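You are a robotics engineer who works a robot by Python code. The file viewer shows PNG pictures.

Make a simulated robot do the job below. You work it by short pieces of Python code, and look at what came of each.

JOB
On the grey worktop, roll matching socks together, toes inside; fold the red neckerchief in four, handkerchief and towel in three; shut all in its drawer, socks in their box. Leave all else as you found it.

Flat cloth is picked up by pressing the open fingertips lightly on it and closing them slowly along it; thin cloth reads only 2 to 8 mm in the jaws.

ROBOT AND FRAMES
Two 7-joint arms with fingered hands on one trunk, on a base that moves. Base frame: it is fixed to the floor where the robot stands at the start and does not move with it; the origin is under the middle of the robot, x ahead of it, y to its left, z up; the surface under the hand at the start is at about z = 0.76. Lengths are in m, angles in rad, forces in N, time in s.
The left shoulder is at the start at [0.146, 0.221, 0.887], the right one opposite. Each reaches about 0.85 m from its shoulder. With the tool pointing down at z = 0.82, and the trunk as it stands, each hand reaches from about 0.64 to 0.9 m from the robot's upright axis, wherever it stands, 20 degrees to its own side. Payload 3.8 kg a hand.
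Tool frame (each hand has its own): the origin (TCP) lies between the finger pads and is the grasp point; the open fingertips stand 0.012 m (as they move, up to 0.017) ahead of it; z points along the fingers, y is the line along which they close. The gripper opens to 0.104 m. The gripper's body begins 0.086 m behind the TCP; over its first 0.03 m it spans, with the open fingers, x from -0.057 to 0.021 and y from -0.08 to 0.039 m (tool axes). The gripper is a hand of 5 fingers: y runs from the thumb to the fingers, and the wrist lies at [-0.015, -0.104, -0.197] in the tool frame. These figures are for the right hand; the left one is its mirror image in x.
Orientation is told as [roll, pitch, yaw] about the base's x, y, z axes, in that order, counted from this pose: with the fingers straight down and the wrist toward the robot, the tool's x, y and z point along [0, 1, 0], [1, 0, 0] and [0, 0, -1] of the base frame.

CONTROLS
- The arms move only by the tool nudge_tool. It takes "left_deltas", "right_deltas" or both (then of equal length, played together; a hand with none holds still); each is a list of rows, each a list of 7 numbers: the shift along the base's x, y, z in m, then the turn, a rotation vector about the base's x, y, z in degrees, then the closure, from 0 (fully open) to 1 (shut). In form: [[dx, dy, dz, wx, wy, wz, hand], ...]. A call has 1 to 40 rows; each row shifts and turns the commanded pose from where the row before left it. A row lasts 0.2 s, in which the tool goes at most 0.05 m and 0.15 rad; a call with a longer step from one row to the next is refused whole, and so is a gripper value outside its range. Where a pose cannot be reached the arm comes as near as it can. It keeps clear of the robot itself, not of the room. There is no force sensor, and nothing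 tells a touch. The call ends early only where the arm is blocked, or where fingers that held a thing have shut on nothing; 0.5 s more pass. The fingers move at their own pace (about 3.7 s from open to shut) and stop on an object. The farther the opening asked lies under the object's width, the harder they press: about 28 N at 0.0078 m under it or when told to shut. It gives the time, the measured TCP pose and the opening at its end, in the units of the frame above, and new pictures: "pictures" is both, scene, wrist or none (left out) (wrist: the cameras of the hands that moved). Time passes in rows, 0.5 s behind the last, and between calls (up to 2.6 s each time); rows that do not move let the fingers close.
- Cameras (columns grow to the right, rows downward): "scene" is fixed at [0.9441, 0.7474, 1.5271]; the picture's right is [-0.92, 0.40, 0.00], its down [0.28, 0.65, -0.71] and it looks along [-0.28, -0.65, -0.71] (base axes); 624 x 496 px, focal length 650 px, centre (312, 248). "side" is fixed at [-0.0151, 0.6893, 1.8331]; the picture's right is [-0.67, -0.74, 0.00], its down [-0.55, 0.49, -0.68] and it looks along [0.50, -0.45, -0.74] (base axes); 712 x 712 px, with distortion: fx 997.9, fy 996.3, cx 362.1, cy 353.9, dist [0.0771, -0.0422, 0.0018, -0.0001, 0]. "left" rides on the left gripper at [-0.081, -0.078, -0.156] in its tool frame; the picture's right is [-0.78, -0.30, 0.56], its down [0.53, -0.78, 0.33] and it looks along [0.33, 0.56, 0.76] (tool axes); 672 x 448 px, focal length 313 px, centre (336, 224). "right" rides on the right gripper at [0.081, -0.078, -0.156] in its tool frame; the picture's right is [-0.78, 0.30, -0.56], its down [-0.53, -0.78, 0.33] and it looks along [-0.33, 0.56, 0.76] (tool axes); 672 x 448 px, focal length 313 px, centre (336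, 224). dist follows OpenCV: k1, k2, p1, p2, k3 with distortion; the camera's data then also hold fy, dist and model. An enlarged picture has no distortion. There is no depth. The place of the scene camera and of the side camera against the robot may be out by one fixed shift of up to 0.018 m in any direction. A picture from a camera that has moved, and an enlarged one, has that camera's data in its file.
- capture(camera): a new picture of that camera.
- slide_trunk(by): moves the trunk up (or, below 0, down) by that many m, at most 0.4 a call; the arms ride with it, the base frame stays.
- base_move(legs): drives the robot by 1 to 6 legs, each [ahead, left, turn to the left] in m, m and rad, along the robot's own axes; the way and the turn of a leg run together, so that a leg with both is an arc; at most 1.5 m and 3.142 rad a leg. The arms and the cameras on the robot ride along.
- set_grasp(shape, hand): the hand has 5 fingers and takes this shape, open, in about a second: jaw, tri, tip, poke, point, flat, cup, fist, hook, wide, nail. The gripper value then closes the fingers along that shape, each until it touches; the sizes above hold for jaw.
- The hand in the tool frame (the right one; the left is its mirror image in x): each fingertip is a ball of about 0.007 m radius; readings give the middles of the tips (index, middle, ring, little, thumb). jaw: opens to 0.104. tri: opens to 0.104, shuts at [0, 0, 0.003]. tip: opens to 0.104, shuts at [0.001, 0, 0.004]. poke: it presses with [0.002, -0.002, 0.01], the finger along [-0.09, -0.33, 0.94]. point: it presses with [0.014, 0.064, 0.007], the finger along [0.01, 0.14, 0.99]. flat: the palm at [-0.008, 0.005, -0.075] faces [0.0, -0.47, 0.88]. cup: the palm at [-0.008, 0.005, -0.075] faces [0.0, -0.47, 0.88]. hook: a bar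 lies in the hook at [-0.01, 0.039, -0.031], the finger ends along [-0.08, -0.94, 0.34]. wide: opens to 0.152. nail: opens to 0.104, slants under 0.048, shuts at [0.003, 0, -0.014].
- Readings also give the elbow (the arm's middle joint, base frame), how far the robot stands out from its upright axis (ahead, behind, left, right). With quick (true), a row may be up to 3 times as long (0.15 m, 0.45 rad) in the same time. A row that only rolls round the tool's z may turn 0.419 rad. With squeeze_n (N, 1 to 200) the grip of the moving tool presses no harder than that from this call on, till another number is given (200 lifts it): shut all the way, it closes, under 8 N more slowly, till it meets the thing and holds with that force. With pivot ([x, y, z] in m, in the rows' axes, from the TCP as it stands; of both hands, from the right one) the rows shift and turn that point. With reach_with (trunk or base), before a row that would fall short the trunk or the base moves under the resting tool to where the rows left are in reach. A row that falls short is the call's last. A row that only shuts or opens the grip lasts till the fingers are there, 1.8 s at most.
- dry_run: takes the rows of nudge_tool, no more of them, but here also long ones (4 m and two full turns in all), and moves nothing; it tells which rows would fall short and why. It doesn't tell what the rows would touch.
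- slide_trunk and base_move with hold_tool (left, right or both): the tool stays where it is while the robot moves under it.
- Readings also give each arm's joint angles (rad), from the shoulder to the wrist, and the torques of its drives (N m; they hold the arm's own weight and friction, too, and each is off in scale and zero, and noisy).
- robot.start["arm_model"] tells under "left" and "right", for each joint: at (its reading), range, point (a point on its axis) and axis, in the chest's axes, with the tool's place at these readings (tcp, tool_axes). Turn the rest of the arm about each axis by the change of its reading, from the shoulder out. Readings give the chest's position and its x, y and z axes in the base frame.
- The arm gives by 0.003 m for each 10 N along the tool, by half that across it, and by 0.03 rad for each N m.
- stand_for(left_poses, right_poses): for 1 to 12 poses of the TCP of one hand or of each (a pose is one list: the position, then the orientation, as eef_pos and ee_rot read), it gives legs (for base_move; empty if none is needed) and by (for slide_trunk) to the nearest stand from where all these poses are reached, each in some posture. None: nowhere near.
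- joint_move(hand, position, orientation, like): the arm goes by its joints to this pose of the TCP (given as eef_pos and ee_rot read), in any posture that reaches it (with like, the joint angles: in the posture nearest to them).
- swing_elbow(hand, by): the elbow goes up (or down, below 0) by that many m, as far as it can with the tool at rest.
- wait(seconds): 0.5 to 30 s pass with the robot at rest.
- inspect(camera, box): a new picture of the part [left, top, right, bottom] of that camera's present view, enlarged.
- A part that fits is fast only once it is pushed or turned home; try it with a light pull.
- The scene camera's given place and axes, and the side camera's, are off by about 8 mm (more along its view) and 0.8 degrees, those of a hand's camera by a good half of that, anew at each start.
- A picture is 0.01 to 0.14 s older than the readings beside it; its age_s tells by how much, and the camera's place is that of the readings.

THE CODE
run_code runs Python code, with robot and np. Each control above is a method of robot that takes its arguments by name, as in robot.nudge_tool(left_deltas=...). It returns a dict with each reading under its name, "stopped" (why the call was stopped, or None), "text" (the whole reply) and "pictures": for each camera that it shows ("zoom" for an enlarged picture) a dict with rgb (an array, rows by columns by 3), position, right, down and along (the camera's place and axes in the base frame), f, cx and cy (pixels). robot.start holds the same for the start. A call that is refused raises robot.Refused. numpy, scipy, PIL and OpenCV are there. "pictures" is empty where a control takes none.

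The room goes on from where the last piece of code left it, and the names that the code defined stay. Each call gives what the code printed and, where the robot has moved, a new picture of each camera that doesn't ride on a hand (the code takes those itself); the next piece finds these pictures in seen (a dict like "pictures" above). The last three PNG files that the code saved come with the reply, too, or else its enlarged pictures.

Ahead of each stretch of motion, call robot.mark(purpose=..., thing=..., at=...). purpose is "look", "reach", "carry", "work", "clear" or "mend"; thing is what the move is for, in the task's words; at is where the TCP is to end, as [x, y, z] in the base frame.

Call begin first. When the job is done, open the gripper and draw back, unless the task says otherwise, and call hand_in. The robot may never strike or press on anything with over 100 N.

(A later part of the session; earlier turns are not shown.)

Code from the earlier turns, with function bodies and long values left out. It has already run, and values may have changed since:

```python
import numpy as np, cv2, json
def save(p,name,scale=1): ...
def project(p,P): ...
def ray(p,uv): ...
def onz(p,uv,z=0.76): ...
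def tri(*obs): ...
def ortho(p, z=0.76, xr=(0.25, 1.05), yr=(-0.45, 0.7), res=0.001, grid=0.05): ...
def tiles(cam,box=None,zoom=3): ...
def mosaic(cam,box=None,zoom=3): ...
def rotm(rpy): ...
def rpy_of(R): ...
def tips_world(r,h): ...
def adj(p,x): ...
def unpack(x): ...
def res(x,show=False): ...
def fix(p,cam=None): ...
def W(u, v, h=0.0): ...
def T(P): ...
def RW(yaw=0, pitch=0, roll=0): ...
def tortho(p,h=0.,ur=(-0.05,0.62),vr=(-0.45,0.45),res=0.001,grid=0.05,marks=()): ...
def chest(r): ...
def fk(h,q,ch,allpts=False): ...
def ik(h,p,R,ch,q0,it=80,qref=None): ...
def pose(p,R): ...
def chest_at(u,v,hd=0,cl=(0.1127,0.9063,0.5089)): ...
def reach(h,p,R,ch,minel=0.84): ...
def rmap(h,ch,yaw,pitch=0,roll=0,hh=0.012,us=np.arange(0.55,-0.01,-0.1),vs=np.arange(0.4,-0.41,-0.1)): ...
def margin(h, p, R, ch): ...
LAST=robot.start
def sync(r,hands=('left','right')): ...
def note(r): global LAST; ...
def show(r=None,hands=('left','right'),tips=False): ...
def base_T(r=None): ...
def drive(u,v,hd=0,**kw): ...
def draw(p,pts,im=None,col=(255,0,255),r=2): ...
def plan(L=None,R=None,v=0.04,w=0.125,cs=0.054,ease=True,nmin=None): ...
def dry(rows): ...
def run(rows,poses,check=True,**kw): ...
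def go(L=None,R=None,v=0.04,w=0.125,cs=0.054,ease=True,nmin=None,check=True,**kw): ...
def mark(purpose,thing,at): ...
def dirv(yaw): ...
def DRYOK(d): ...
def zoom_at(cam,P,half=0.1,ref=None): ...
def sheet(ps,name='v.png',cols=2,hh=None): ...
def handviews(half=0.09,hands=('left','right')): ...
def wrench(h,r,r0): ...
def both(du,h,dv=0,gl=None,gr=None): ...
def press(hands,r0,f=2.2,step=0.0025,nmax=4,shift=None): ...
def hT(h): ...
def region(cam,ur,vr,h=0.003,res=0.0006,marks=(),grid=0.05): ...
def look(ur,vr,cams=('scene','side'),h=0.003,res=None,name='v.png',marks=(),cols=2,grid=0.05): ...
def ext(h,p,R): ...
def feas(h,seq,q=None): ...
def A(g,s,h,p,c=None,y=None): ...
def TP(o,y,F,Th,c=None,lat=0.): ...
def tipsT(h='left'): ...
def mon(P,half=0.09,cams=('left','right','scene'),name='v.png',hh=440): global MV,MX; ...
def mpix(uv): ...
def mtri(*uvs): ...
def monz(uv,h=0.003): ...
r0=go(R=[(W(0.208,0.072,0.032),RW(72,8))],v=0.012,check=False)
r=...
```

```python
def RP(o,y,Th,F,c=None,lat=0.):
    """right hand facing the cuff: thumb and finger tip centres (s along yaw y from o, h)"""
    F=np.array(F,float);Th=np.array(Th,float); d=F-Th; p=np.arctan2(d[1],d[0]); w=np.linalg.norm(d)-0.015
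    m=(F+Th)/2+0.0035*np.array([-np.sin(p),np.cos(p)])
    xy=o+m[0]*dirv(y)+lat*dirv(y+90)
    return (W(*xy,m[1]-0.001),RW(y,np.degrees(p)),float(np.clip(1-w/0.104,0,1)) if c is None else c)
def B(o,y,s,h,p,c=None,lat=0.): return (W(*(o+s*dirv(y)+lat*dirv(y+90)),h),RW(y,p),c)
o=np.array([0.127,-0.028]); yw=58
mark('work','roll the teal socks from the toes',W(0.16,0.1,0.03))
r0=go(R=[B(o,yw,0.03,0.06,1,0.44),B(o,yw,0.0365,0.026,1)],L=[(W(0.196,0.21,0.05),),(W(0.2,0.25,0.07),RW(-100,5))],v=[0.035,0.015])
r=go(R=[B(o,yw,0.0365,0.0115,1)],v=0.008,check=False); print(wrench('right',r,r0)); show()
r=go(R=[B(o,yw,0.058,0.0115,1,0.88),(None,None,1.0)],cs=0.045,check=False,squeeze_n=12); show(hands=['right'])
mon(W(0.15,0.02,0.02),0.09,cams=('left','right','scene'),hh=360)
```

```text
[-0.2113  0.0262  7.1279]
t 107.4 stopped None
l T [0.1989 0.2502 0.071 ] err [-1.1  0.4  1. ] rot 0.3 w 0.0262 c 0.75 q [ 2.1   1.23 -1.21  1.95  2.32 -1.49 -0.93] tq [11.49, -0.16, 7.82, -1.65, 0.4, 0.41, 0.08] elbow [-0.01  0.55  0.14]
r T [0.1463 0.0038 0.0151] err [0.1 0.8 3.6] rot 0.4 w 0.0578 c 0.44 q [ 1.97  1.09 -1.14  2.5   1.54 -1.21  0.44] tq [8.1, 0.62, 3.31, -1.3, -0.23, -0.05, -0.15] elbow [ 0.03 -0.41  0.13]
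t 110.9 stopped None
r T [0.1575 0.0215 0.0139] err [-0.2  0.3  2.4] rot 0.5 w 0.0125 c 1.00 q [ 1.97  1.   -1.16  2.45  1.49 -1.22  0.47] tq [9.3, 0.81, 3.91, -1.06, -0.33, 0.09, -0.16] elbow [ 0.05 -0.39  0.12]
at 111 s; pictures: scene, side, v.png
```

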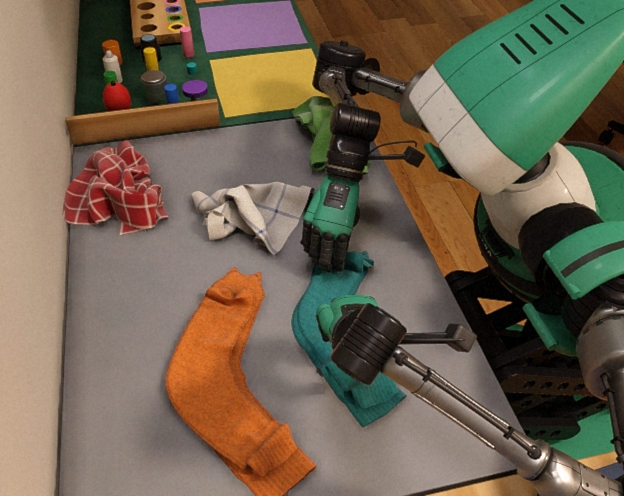

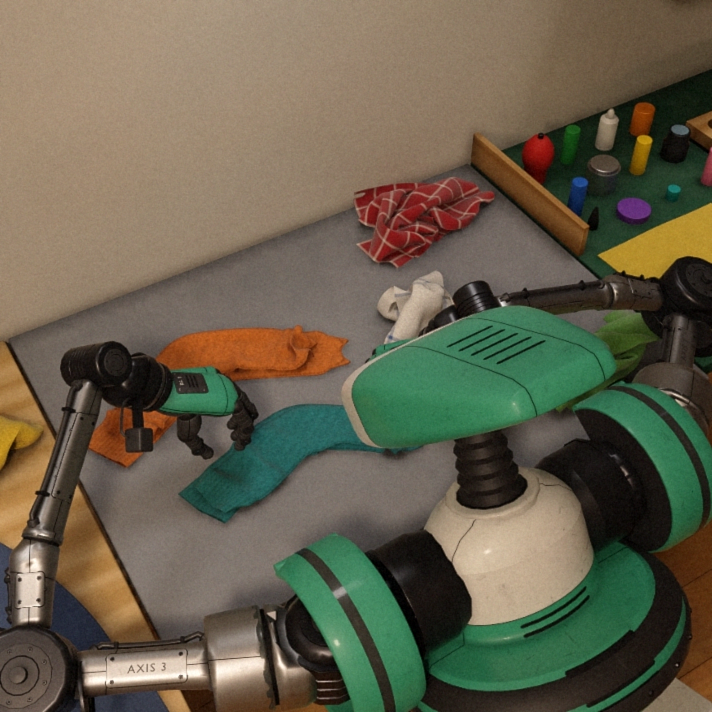

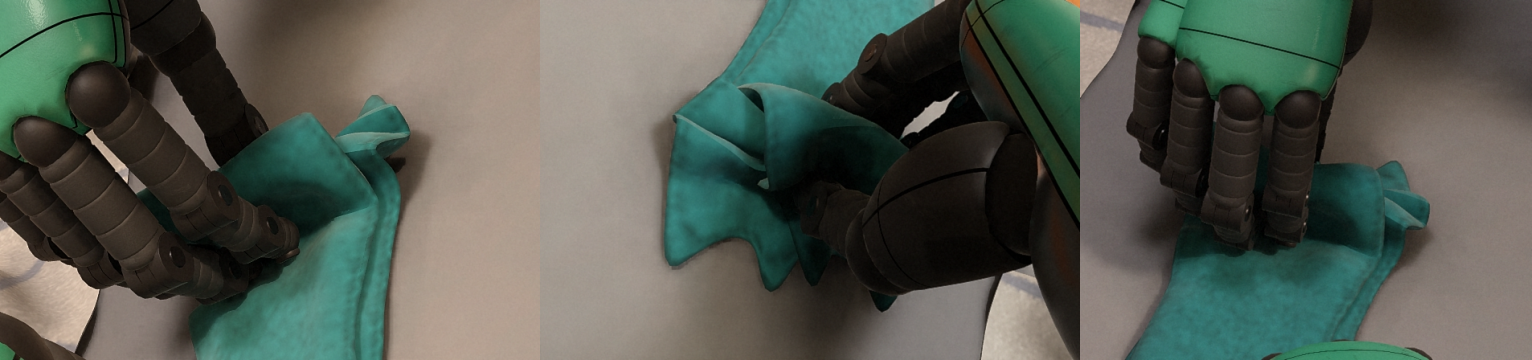

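```python
r=go(R=[B(o,yw,0.068,0.045,14),B(o,yw,0.085,0.058,32)],v=0.015); show(hands=['right'])
mon(np.array(LAST['right_eef_pos'])-[0,0,0.015],0.08,cams=('left','right','scene'),hh=360)
```

```text
DRY: right hand would fall short: row 3, 4, 5 (row 3: joint 4 at its end (1 is at the shoulder); short by 0.004 m and 0.035 rad; the last pose is in reach with the trunk moved by 0.1 m; with reach_with the robot looks for a place from which the rows are in reach)
right fingertips at the last pose, as now bent (base frame): [[0.632, 0.11, 0.821], [0.646, 0.1, 0.822], [0.655, 0.084, 0.822], [0.662, 0.072, 0.833], [0.625, 0.094, 0.812]]
Traceback (most recent call last):
  File "code46", line 2, in <module>
    r=go(R=[B(o,yw,0.068,0.045,14),B(o,yw,0.085,0.058,32)],v=0.015); show(hands=['right'])
  File "code13", line 48, in go
    return run(*plan(L,R,v,w,cs,ease,nmin),check=check,**kw)
  File "code13", line 39, in run
    if not DRYOK(d): print('DRY:',tx[:700]); raise RuntimeError('dry run short')
                                             ^^^^^^^^^^^^^^^^^^^^^^^^^^^^^^^^^^^
RuntimeError: dry run short
at 111 s; pictures: scene, side
```

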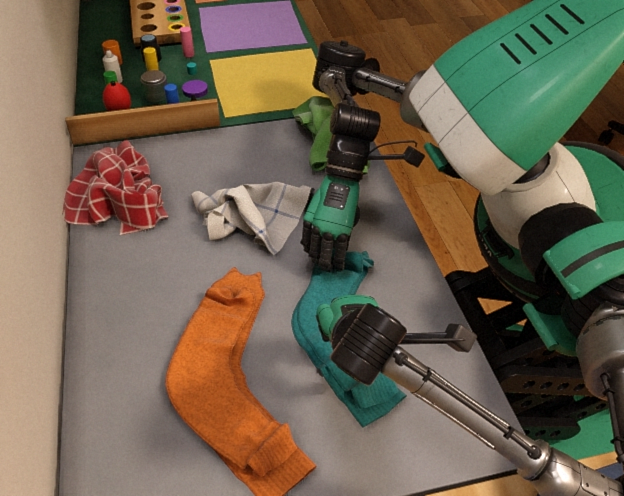

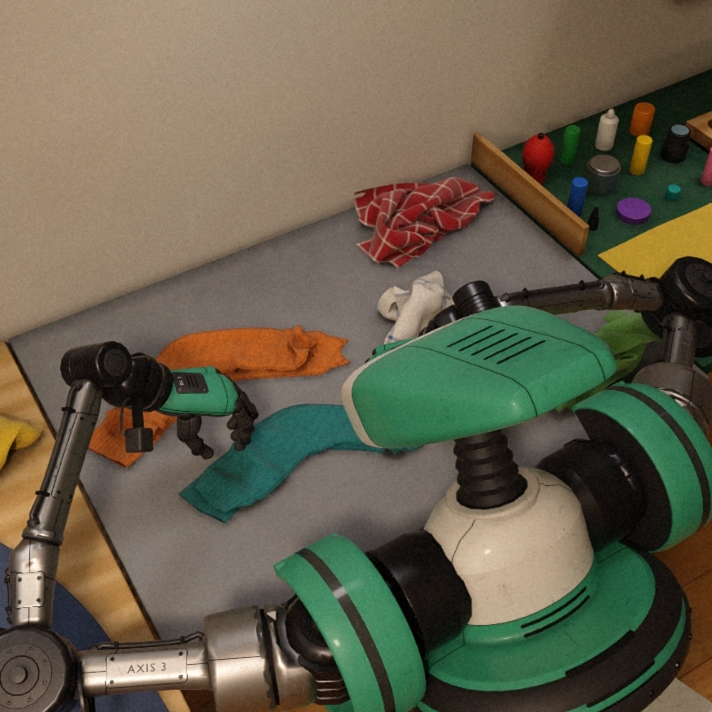

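```python
r=robot.slide_trunk(by=0.1,hold_tool='both'); note(r); show(); print(r['chest position'],r['chest axes'],r['trunk travel left (down, up)'],r['stands out'])
```

```text
t 113.1 stopped None
l T [0.1982 0.2497 0.0699] err [-1.9  0.1 -0.1] rot 0.1 w 0.0262 c 0.75 q [ 1.76  1.17 -1.44  1.83  2.2  -1.29 -1.19] tq [14.05, 0.81, 8.78, -0.88, 0.51, 0.15, 0.15] elbow [-0.04  0.54  0.25]
r T [0.1578 0.0219 0.0134] err [0.1 0.7 1.9] rot 0.3 w 0.0099 c 1.00 q [ 1.61  0.99 -1.48  2.3   1.16 -0.93  0.36] tq [10.17, 1.65, 4.95, 1.29, -0.01, 0.11, -0.09] elbow [-0.   -0.39  0.22]
[0.2466, 0.1849, 1.0315] [[0.9402, -0.1642, -0.2984], [0.172, 0.9851, 0.0], [0.294, -0.0513, 0.9544]] [-0.114, 0.343] [0.56, 0.38, 0.55, 0.51]
at 113 s; pictures: scene, side
```

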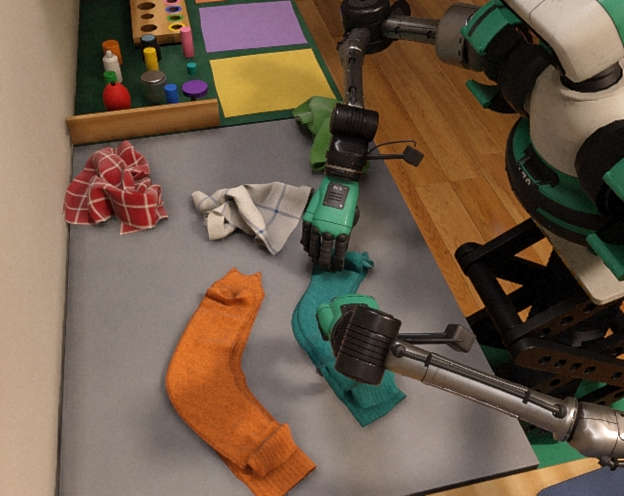

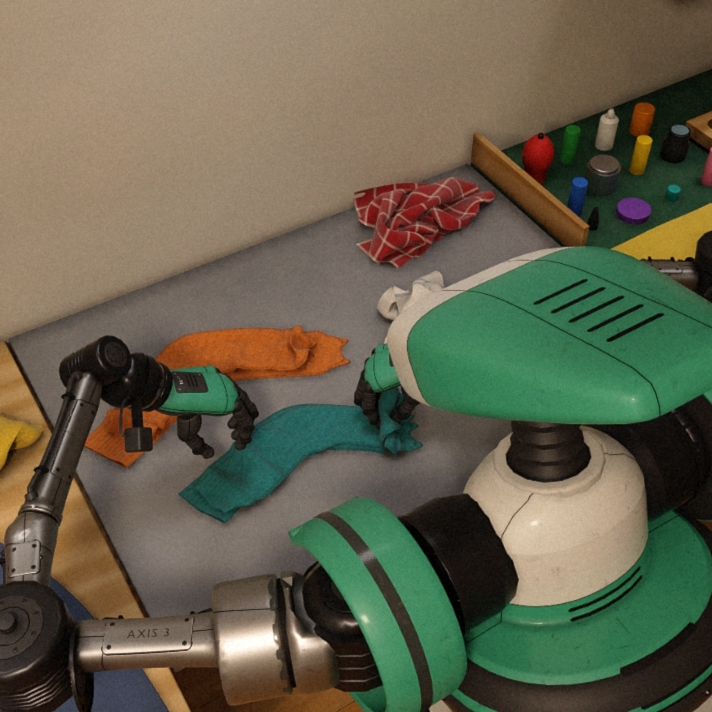

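```python
r=go(R=[B(o,yw,0.068,0.045,16),B(o,yw,0.085,0.058,38)],v=0.015); show(hands=['right'])
mon(np.array(LAST['right_eef_pos'])-[0,0,0.015],0.08,cams=('left','right','side'),hh=360)
```

```text
t 115.4 stopped None
r T [0.1715 0.0445 0.0591] err [-0.4  0.5  1.1] rot 0.4 w 0.008 c 1.00 q [ 1.16  1.23 -1.25  2.4   0.48 -0.24  0.69] tq [8.76, 4.42, 6.31, 3.18, -0.32, 0.77, -0.05] elbow [-0.08 -0.42  0.19]
at 115 s; pictures: scene, side, v.png
```

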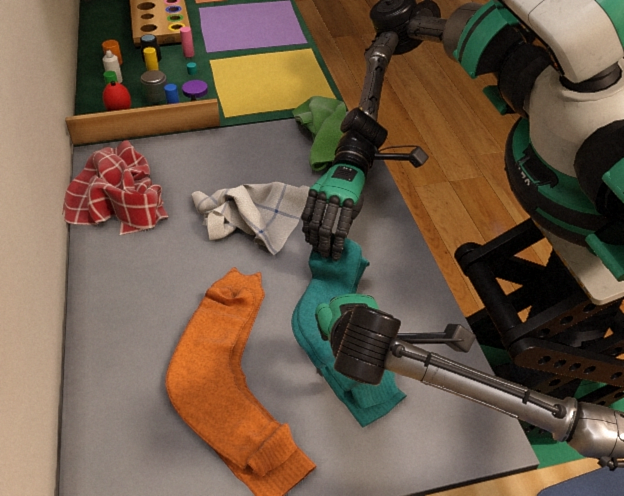

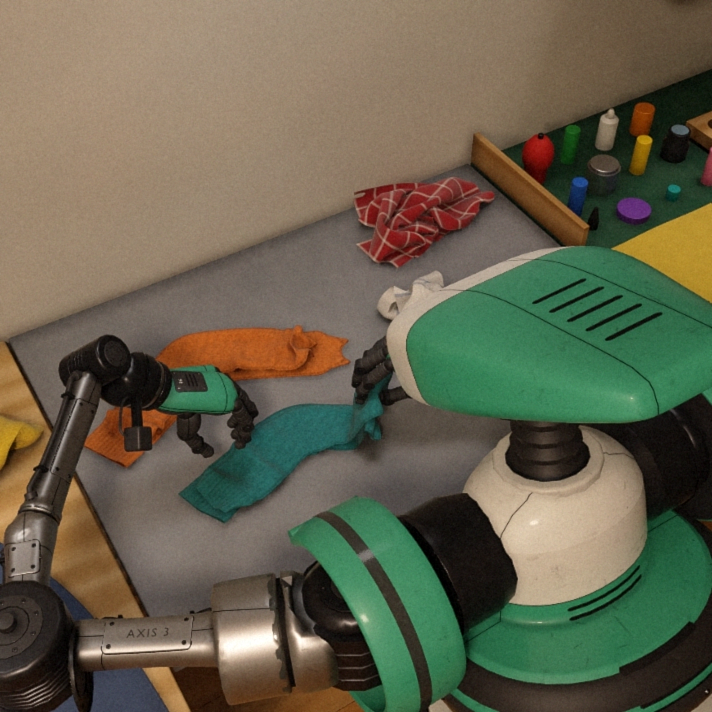

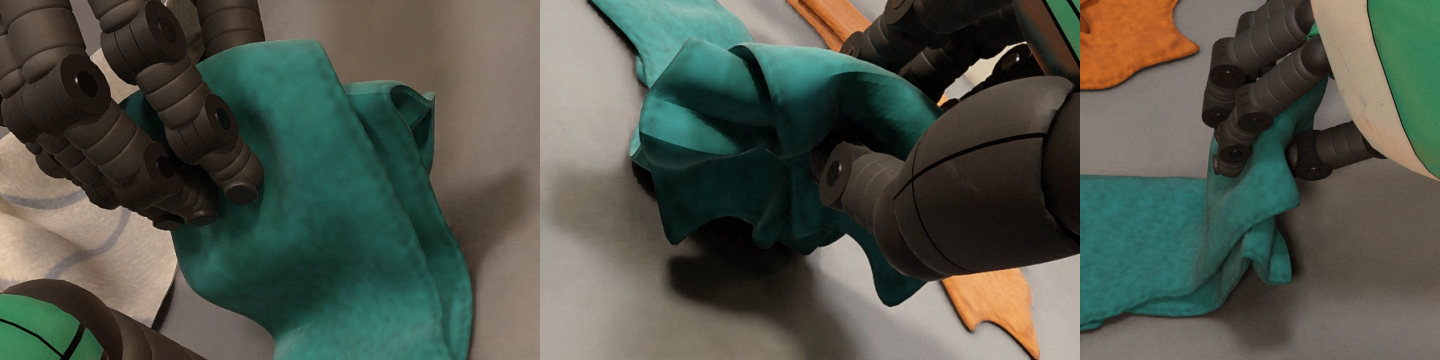

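```python
r=go(R=[B(o,yw,0.088,0.038,42),B(o,yw,0.07,0.027,42),B(o,yw,0.045,0.0235,40)],v=0.012); show(hands=['right'])
mon(np.array(LAST['right_eef_pos'])-[0,0,0.005],0.08,cams=('left','right','side'),hh=360)
```

```text
t 117.2 stopped None
r T [0.1503 0.0101 0.0254] err [-0.5  0.   1.9] rot 0.5 w 0.008 c 1.00 q [ 0.7   1.34 -0.96  2.42  0.2  -0.07  0.81] tq [7.69, 6.75, 5.17, 3.98, -0.04, 0.65, -0.14] elbow [-0.13 -0.44  0.18]
at 117 s; pictures: scene, side, v.png
```

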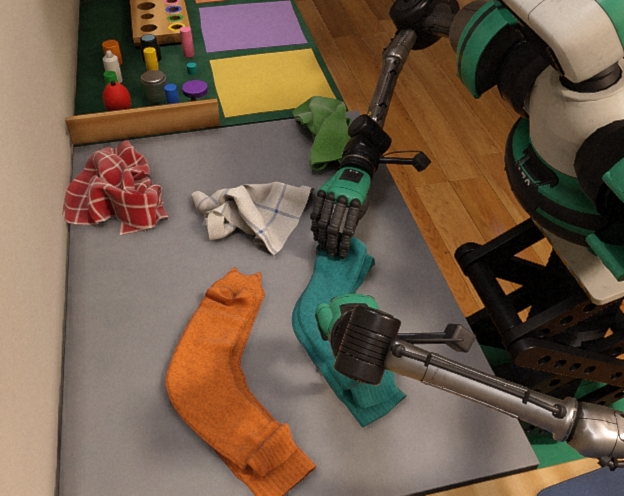

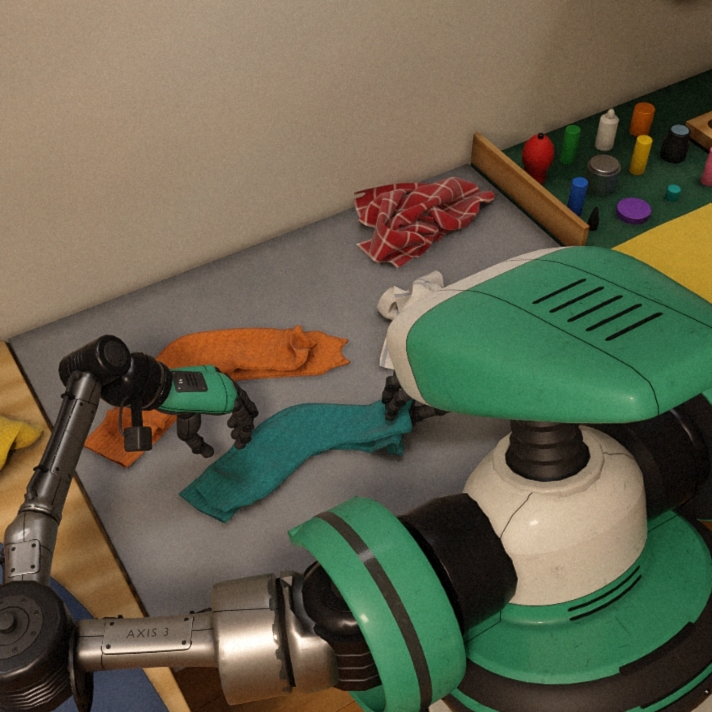

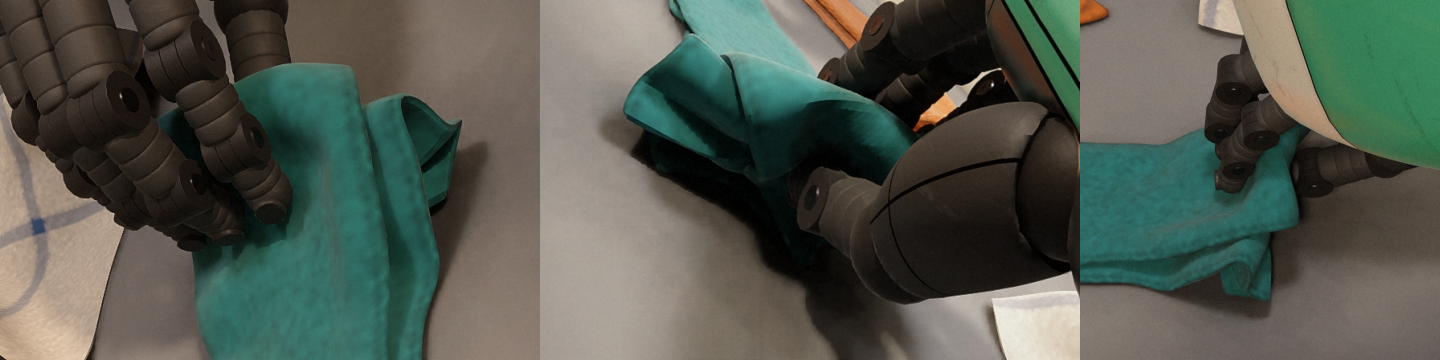

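```python
def tipS(o,y,h='right'): return [(round(float((t[:2]-o)@dirv(y)),3),round(float((t[:2]-o)@dirv(y+90)),3),round(float(t[2]),3)) for t in tipsT(h)]
print(tipS(o,yw))
r=go(R=[RP(o,yw,(0.012,0.010),(0.047,0.028)),RP(o,yw,(-0.012,0.010),(0.038,0.02)),RP(o,yw,(-0.012,0.035),(0.05,0.045)),RP(o,yw,(0.0,0.06),(0.075,0.05))],v=[0.012,0.012,0.02,0.02]); show(hands=['right'])
mon(W(*(o+0.045*dirv(yw)),0.012),0.08,cams=('left','right','side'),hh=360)
look((0.05,0.28),(-0.08,0.16),cams=('scene','right'),name='v2.png',h=0.01,res=0.0005)
```

```text
[(0.056, 0.008, 0.03), (0.056, -0.011, 0.03), (0.049, -0.028, 0.027), (0.042, -0.041, 0.039), (0.041, 0.002, 0.021)]
t 120.2 stopped None
r T [0.146  0.0047 0.058 ] err [-1.   0.7  0.5] rot 0.2 w 0.0593 c 0.42 q [ 1.88  0.96 -1.54  2.29  1.42 -1.1   0.36] tq [11.76, 0.84, 6.92, 0.11, -0.35, 0.65, -0.04] elbow [ 0.01 -0.38  0.26]
at 120 s; pictures: scene, side, v.png, v2.png
```

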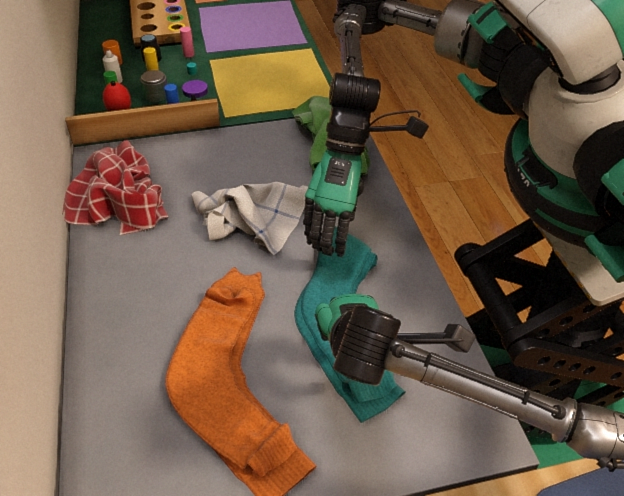

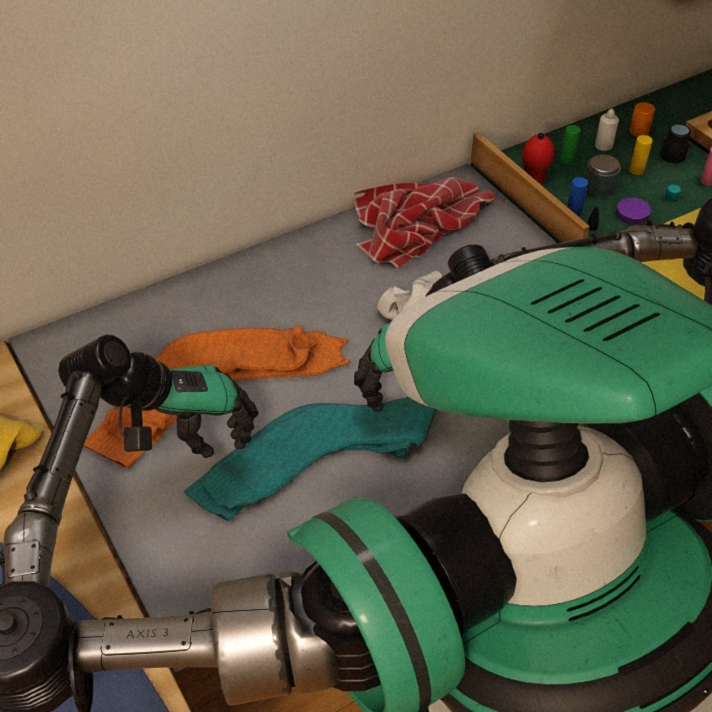

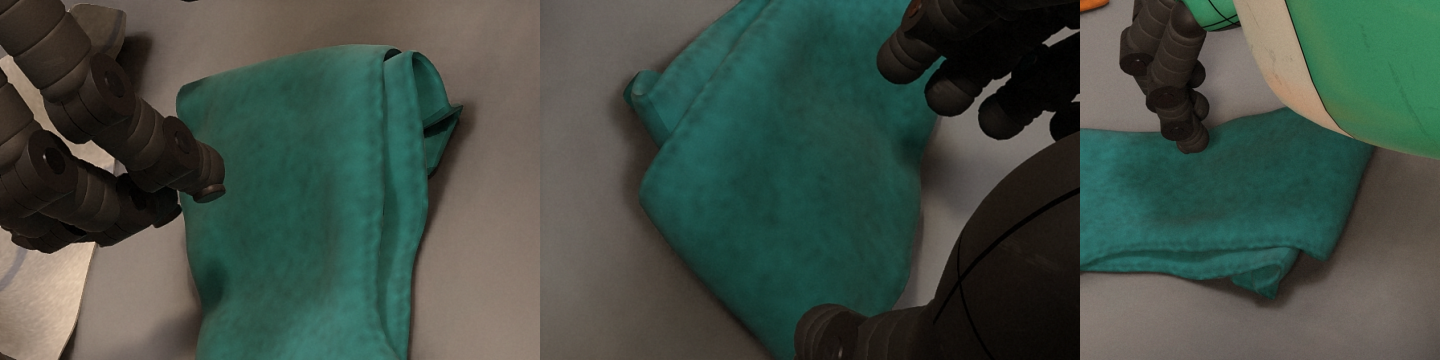

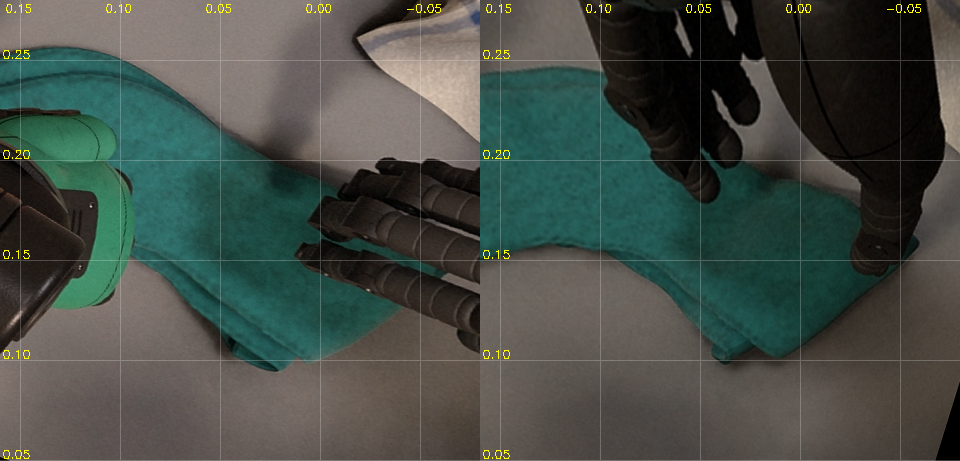

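```python
o=np.array([0.128,-0.021]); yw=54
r0=go(R=[RP(o,yw,(0.008,0.038),(0.088,0.030))],v=0.02)
r=go(R=[RP(o,yw,(0.008,0.0135),(0.088,0.008))],v=0.01,check=False); print(wrench('right',r,r0),tipS(o,yw))
r=go(R=[RP(o,yw,(0.058,0.0115),(0.088,0.008)),(None,None,1.0)],cs=0.05,check=False,squeeze_n=12); show(hands=['right']); print(tipS(o,yw))
mon(np.array(LAST['right_eef_pos'])+[0,0,0.005],0.08,cams=('left','right','side'),hh=360)
```

```text
[ 0.1556 -0.2686  4.7256] [(0.088, 0.007, 0.01), (0.087, -0.01, 0.009), (0.089, -0.027, 0.013), (0.091, -0.042, 0.025), (0.009, 0.001, 0.015)]
t 125.7 stopped None
r T [0.1702 0.0394 0.0149] err [-0.7  1.2  2.7] rot 0.4 w 0.0175 c 1.00 q [ 1.78  0.82 -1.59  2.18  1.22 -1.05  0.5 ] tq [11.75, 0.33, 5.33, 0.47, -0.16, 0.09, -0.11] elbow [ 0.04 -0.35  0.24]
[(0.087, 0.007, 0.01), (0.088, -0.009, 0.011), (0.086, -0.027, 0.012), (0.089, -0.042, 0.025), (0.065, 0.002, 0.014)]
at 126 s; pictures: scene, side, v.png
```

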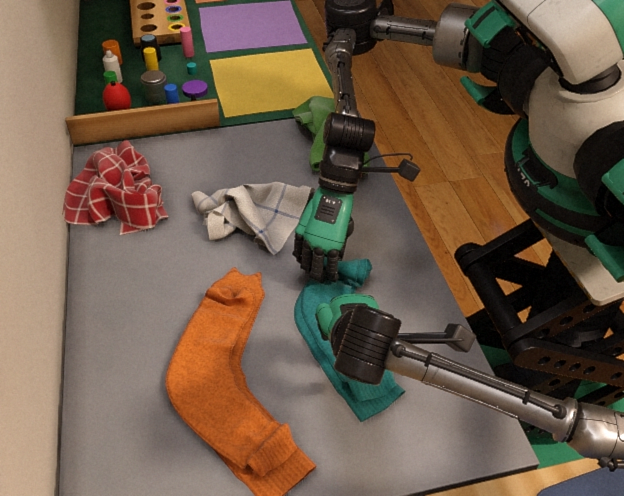

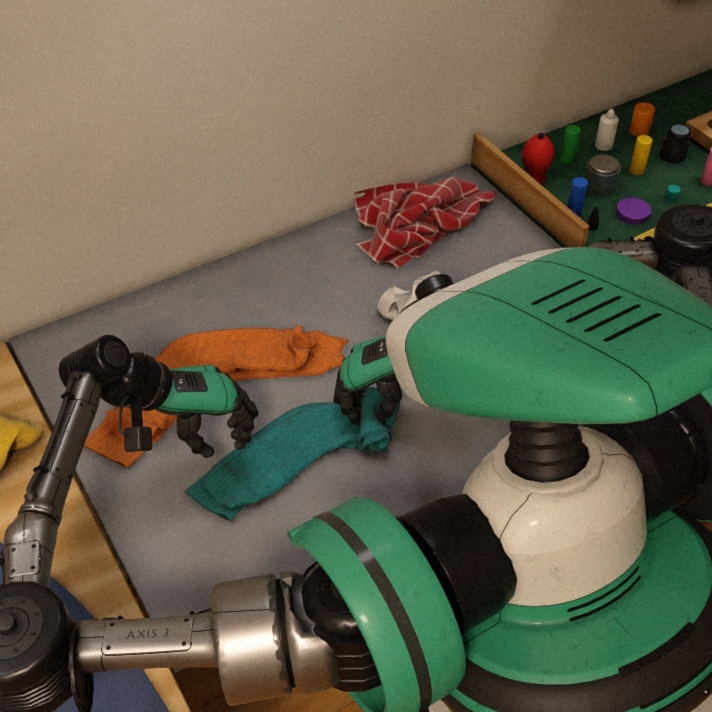

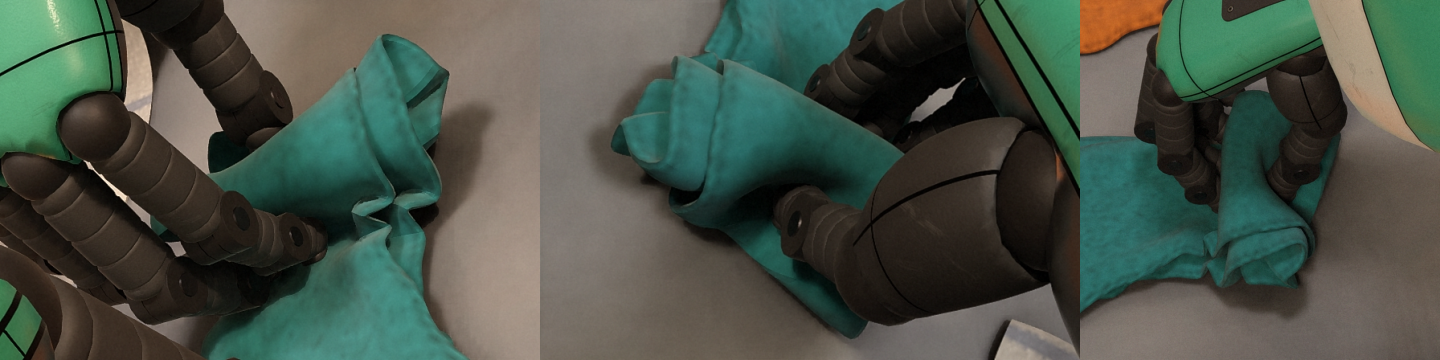

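```python
s=0.075
r=go(R=[B(o,yw,s+0.01,0.045,16),B(o,yw,s+0.026,0.054,38),B(o,yw,s+0.03,0.038,44),B(o,yw,s+0.014,0.029,44),B(o,yw,s-0.004,0.027,42)],v=0.014); show(hands=['right']); print(tipS(o,yw))
mon(np.array(LAST['right_eef_pos'])-[0,0,0.005],0.08,cams=('left','right','side'),hh=360)
```

```text
t 128.7 stopped None
r T [0.1687 0.0366 0.028 ] err [-1.   0.3  1. ] rot 0.1 w 0.0167 c 1.00 q [ 0.83  1.22 -1.08  2.39 -0.16 -0.2   1.16] tq [8.76, 5.15, 5.55, 4.22, -0.2, 0.48, -0.1] elbow [-0.1  -0.42  0.16]
[(0.084, 0.008, 0.034), (0.083, -0.01, 0.036), (0.079, -0.027, 0.035), (0.072, -0.043, 0.046), (0.065, 0.002, 0.022)]
at 129 s; pictures: scene, side, v.png
```

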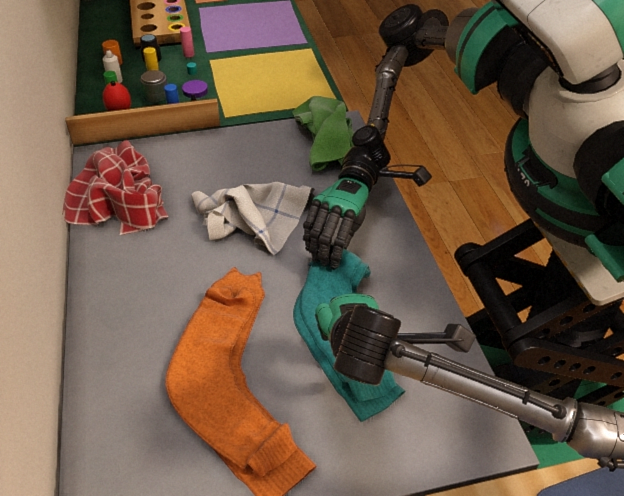

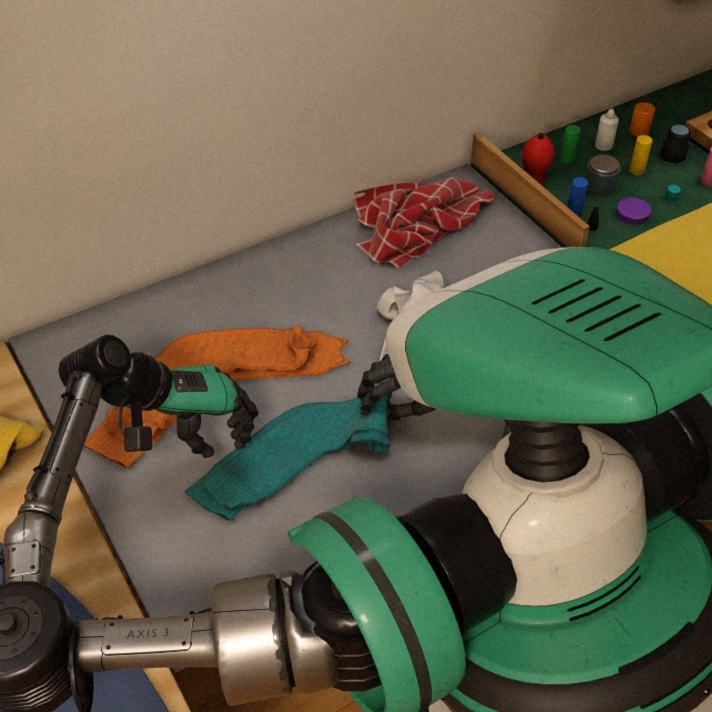

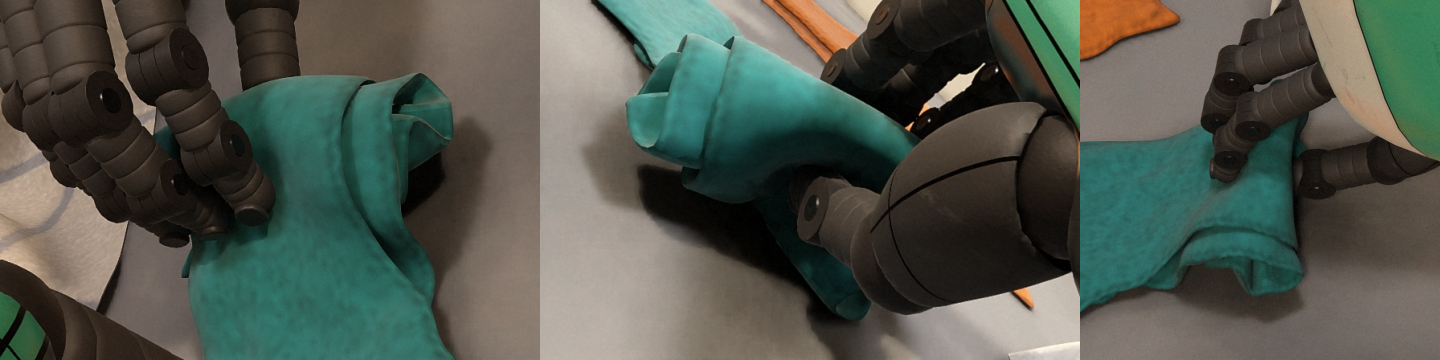

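```python
r=go(R=[B(o,yw,0.048,0.0245,44)],v=0.012)
t=tipS(o,yw); print(t)
sF=t[0][0]
r=go(R=[RP(o,yw,(sF-0.045,0.010),(sF-0.009,0.031)),RP(o,yw,(sF-0.07,0.010),(sF-0.02,0.024)),RP(o,yw,(sF-0.07,0.04),(sF-0.005,0.05)),RP(o,yw,(sF-0.05,0.062),(sF+0.035,0.052))],v=[0.012,0.012,0.02,0.02]); show(hands=['right'])
mon(W(*(o+0.045*dirv(yw)),0.012),0.08,cams=('left','right','side'),hh=360)
look((0.05,0.28),(-0.08,0.16),cams=('side','right'),name='v2.png',h=0.012,res=0.0005)
```

```text
[(0.059, 0.008, 0.033), (0.059, -0.009, 0.034), (0.055, -0.027, 0.033), (0.047, -0.042, 0.044), (0.041, 0.002, 0.02)]
DRY: right hand would fall short: row 7 (row 7: joint 4 at its end (1 is at the shoulder); short by 0.006 m and 0.07 rad; another posture of the arm reaches the last pose; with reach_with the robot looks for a place from which the rows are in reach)
right fingertips at the last pose, as now bent (base frame): [[0.618, 0.091, 0.814], [0.63, 0.08, 0.815], [0.639, 0.065, 0.817], [0.652, 0.056, 0.83], [0.606, 0.073, 0.819]]
Traceback (most recent call last):
  File "code53", line 5, in <module>
    r=go(R=[RP(o,yw,(sF-0.045,0.010),(sF-0.009,0.031)),RP(o,yw,(sF-0.07,0.010),(sF-0.02,0.024)),RP(o,yw,(sF-0.07,0.04),(sF-0.005,0.05)),RP(o,yw,(sF-0.05,0.062),(sF+0.035,0.052))],v=[0.012,0.012,0.02,0.02]); show(hands=['right'])
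  File "code13", line 48, in go
    return run(*plan(L,R,v,w,cs,ease,nmin),check=check,**kw)
  File "code13", line 39, in run
    if not DRYOK(d): print('DRY:',tx[:700]); raise RuntimeError('dry run short')
                                             ^^^^^^^^^^^^^^^^^^^^^^^^^^^^^^^^^^^
RuntimeError: dry run short
at 130 s; pictures: scene, side
```

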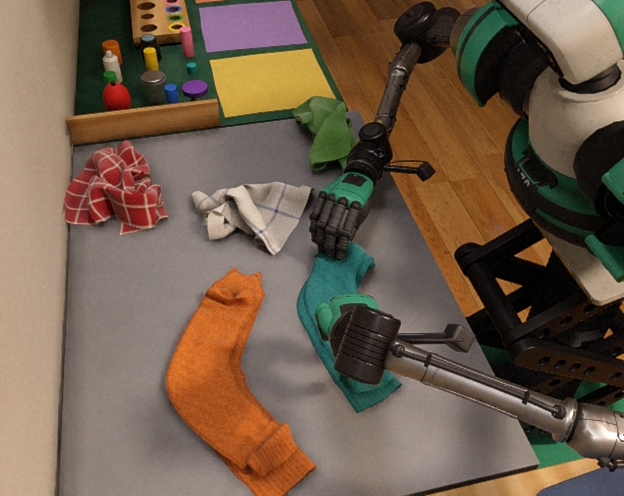

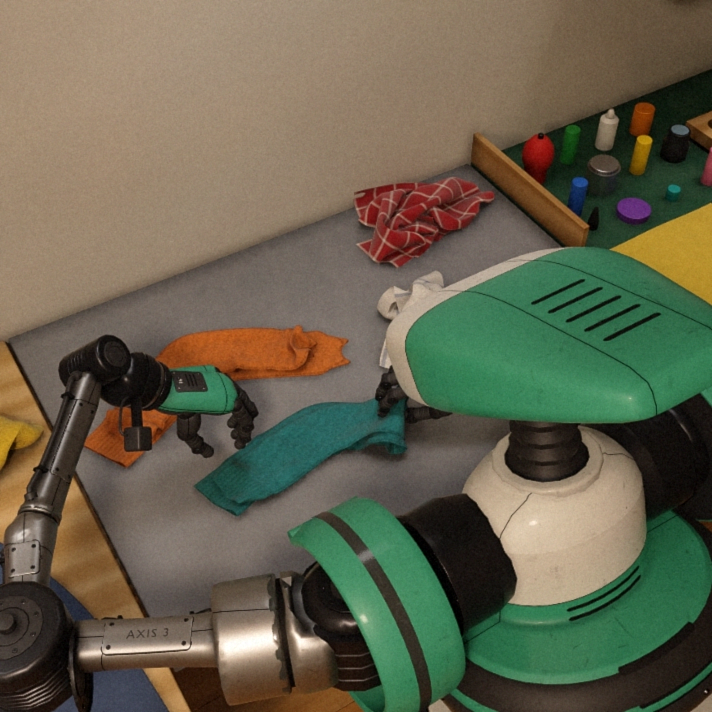

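```python
o=hT('right')[:2]; yw=64; sF=0.011
r=go(R=[RP(o,yw-4,(sF-0.045,0.010),(sF-0.009,0.031)),RP(o,yw,(sF-0.066,0.010),(sF-0.018,0.024)),RP(o,yw,(sF-0.062,0.04),(sF-0.0,0.05)),RP(o,yw,(sF-0.045,0.062),(sF+0.04,0.052))],v=[0.012,0.012,0.02,0.02]); show(hands=['right'])
mon(W(*o,0.012),0.08,cams=('left','right','side'),hh=360)
look((0.05,0.28),(-0.08,0.16),cams=('side','right'),name='v2.png',h=0.012,res=0.0005)
```

```text
t 133.4 stopped None
r T [0.1591 0.0262 0.0612] err [-0.9  0.6  1.7] rot 0.1 w 0.0703 c 0.32 q [ 2.35  0.81 -2.02  2.2   1.65 -0.8   0.25] tq [12.47, -1.01, 6.82, -1.88, -0.09, 0.52, -0.13] elbow [ 0.02 -0.35  0.35]
at 133 s; pictures: scene, side, v.png, v2.png
```

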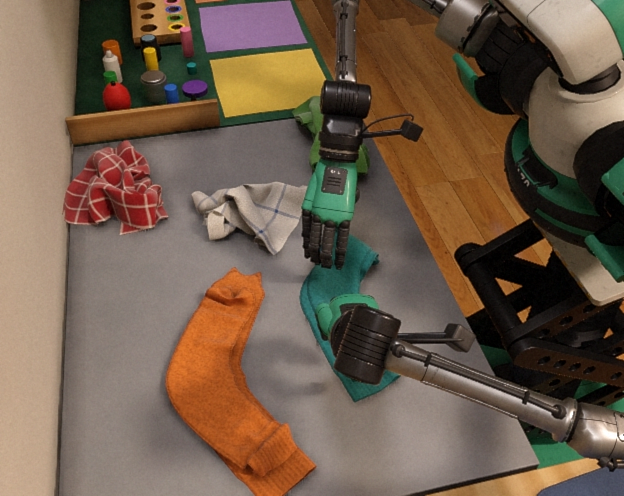

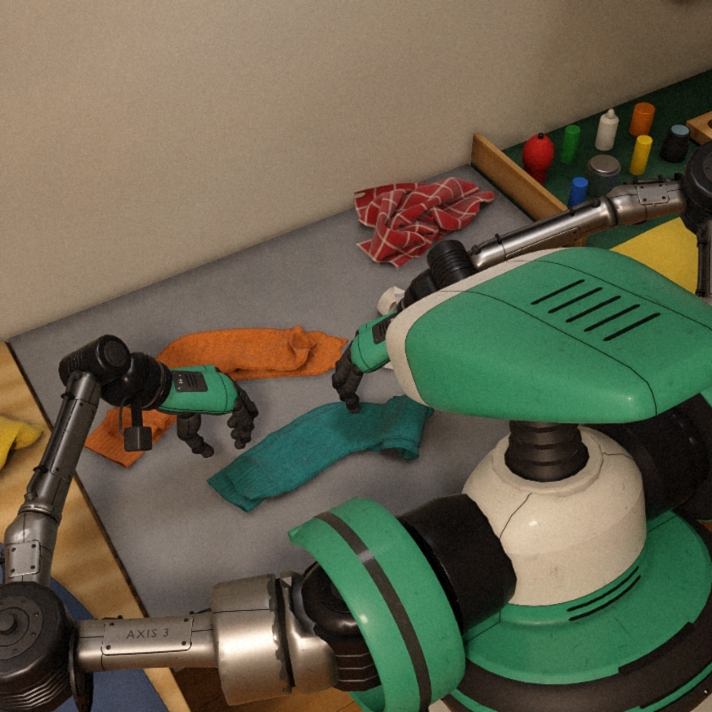

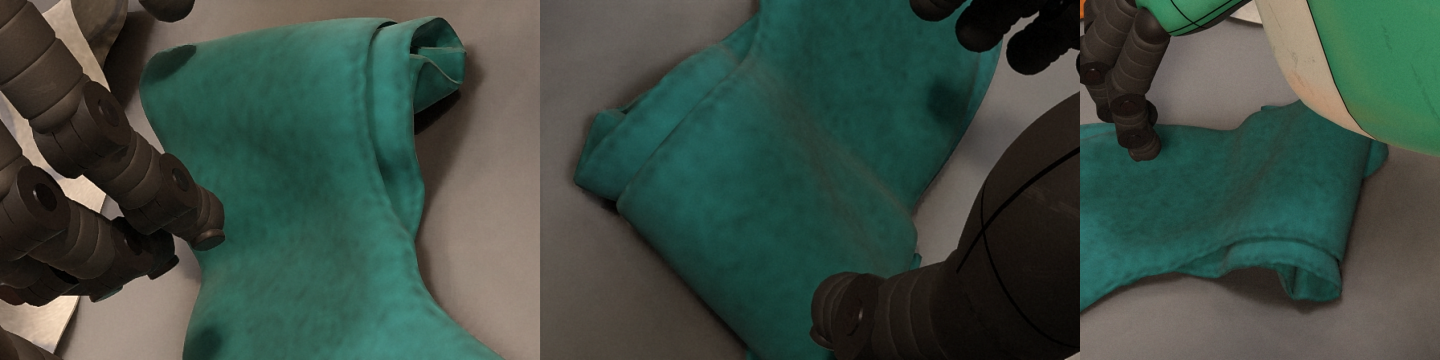

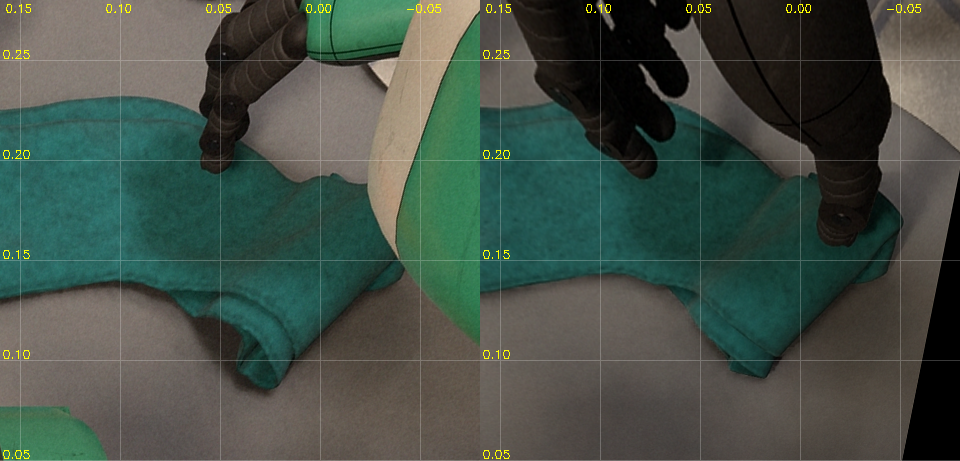

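```python
o=np.array([0.130,-0.010]); yw=53
r0=go(R=[RP(o,yw,(0.002,0.052),(0.07,0.03))],v=0.02)
r=go(R=[RP(o,yw,(0.004,0.027),(0.070,0.0095))],v=0.01,check=False); print(wrench('right',r,r0),tipS(o,yw))
r=go(R=[RP(o,yw,(0.012,0.023),(0.052,0.0105)),RP(o,yw,(0.016,0.021),(0.048,0.016),1.0)],cs=0.05,check=False,squeeze_n=10); show(hands=['right']); print(tipS(o,yw))
mon(np.array(LAST['right_eef_pos'])+[0,0,0.005],0.08,cams=('left','right','side'),hh=360)
```

```text
[0.95   0.1104 3.2152] [(0.068, 0.006, 0.011), (0.069, -0.01, 0.011), (0.071, -0.026, 0.014), (0.075, -0.041, 0.025), (0.004, 0.001, 0.029)]
t 138.6 stopped None
r T [0.1484 0.0166 0.0222] err [-1.1  0.8  1.2] rot 0.4 w 0.0152 c 1.00 q [ 2.34  0.78 -2.12  2.27  1.4  -0.79  0.62] tq [12.32, -1.18, 6.31, -1.64, -0.24, 0.42, -0.11] elbow [ 0.03 -0.35  0.35]
[(0.045, 0.007, 0.017), (0.046, -0.009, 0.016), (0.044, -0.027, 0.02), (0.045, -0.042, 0.033), (0.021, 0.002, 0.022)]
at 139 s; pictures: scene, side, v.png
```

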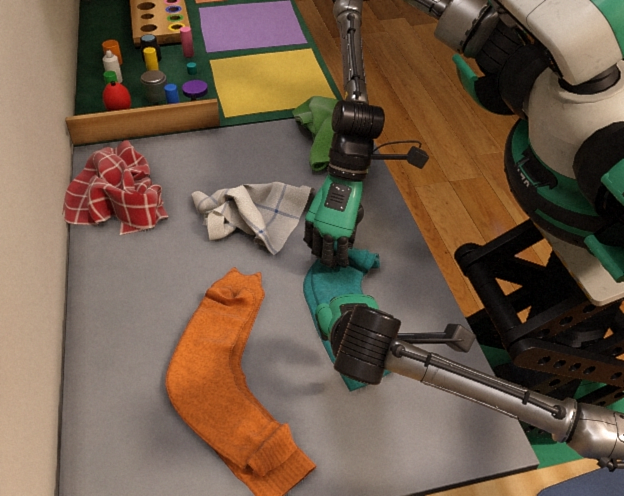

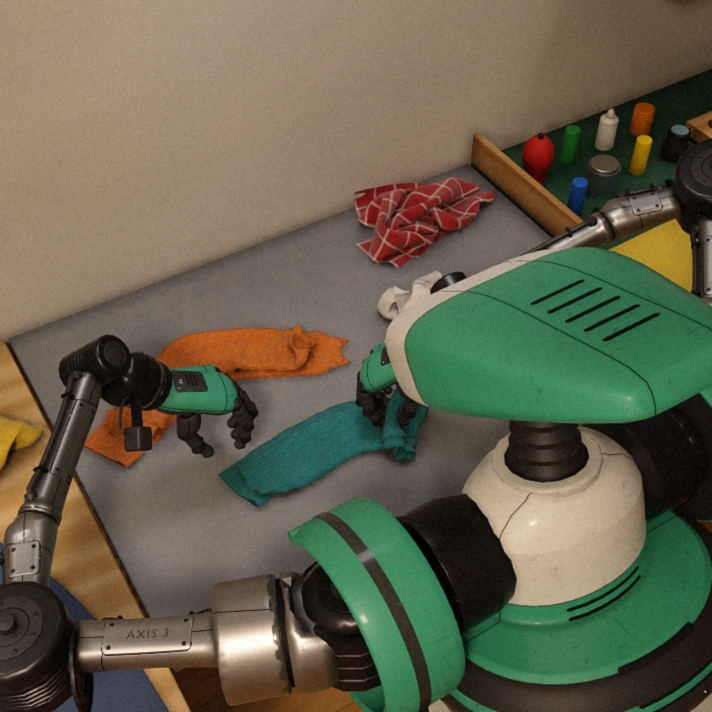

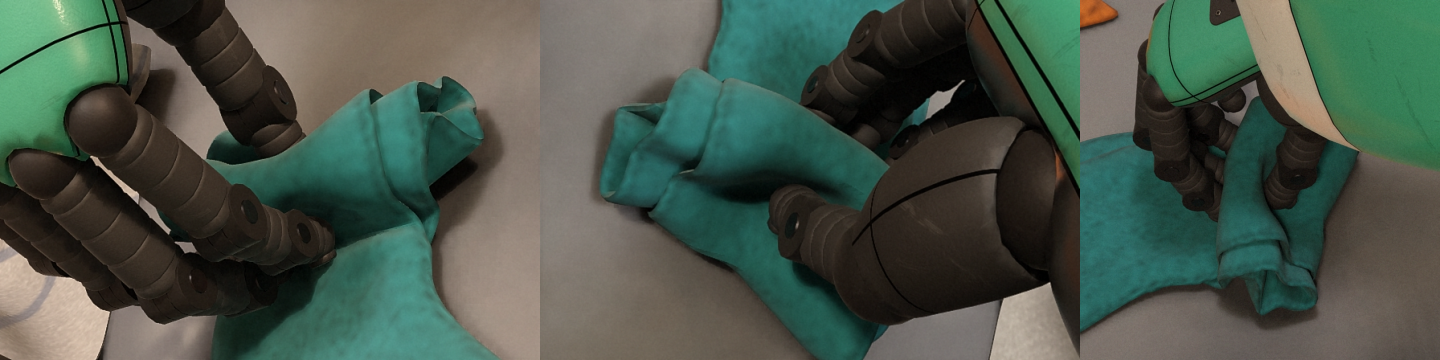

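```python
def tuck(o,yw,yw2,fwd=0.06,back=0.055,hend=0.027,lat=0.,hup=0.062,pe=44):
    ym=(yw+yw2)/2
    e=o+fwd*dirv(ym)+lat*dirv(ym+90)
    ws=[(W(*(o+0.25*(e-o)),0.048),RW(yw,10)),(W(*(o+0.8*(e-o)),hup),RW(ym,36)),B(e,yw2,0,hend+0.016,pe),B(e,yw2,-0.4*back,hend+0.003,pe),B(e,yw2,-back,hend,pe)]
    return ws
o=hT('right')[:2]
r=go(R=tuck(o,53,64,fwd=0.06,back=0.05,lat=-0.015,hend=0.026),v=0.015); show(hands=['right'])
mon(np.array(LAST['right_eef_pos'])-[0,0,0.005],0.08,cams=('left','right','side'),hh=360)
```

```text
t 142.5 stopped None
r T [0.1705 0.0147 0.0271] err [-1.2  0.5  1.1] rot 0.2 w 0.0122 c 1.00 q [ 0.95  1.3  -1.16  2.27 -0.03  0.14  1.07] tq [9.11, 5.9, 5.84, 3.09, 0.09, 0.48, -0.07] elbow [-0.11 -0.43  0.18]
at 143 s; pictures: scene, side, v.png
```

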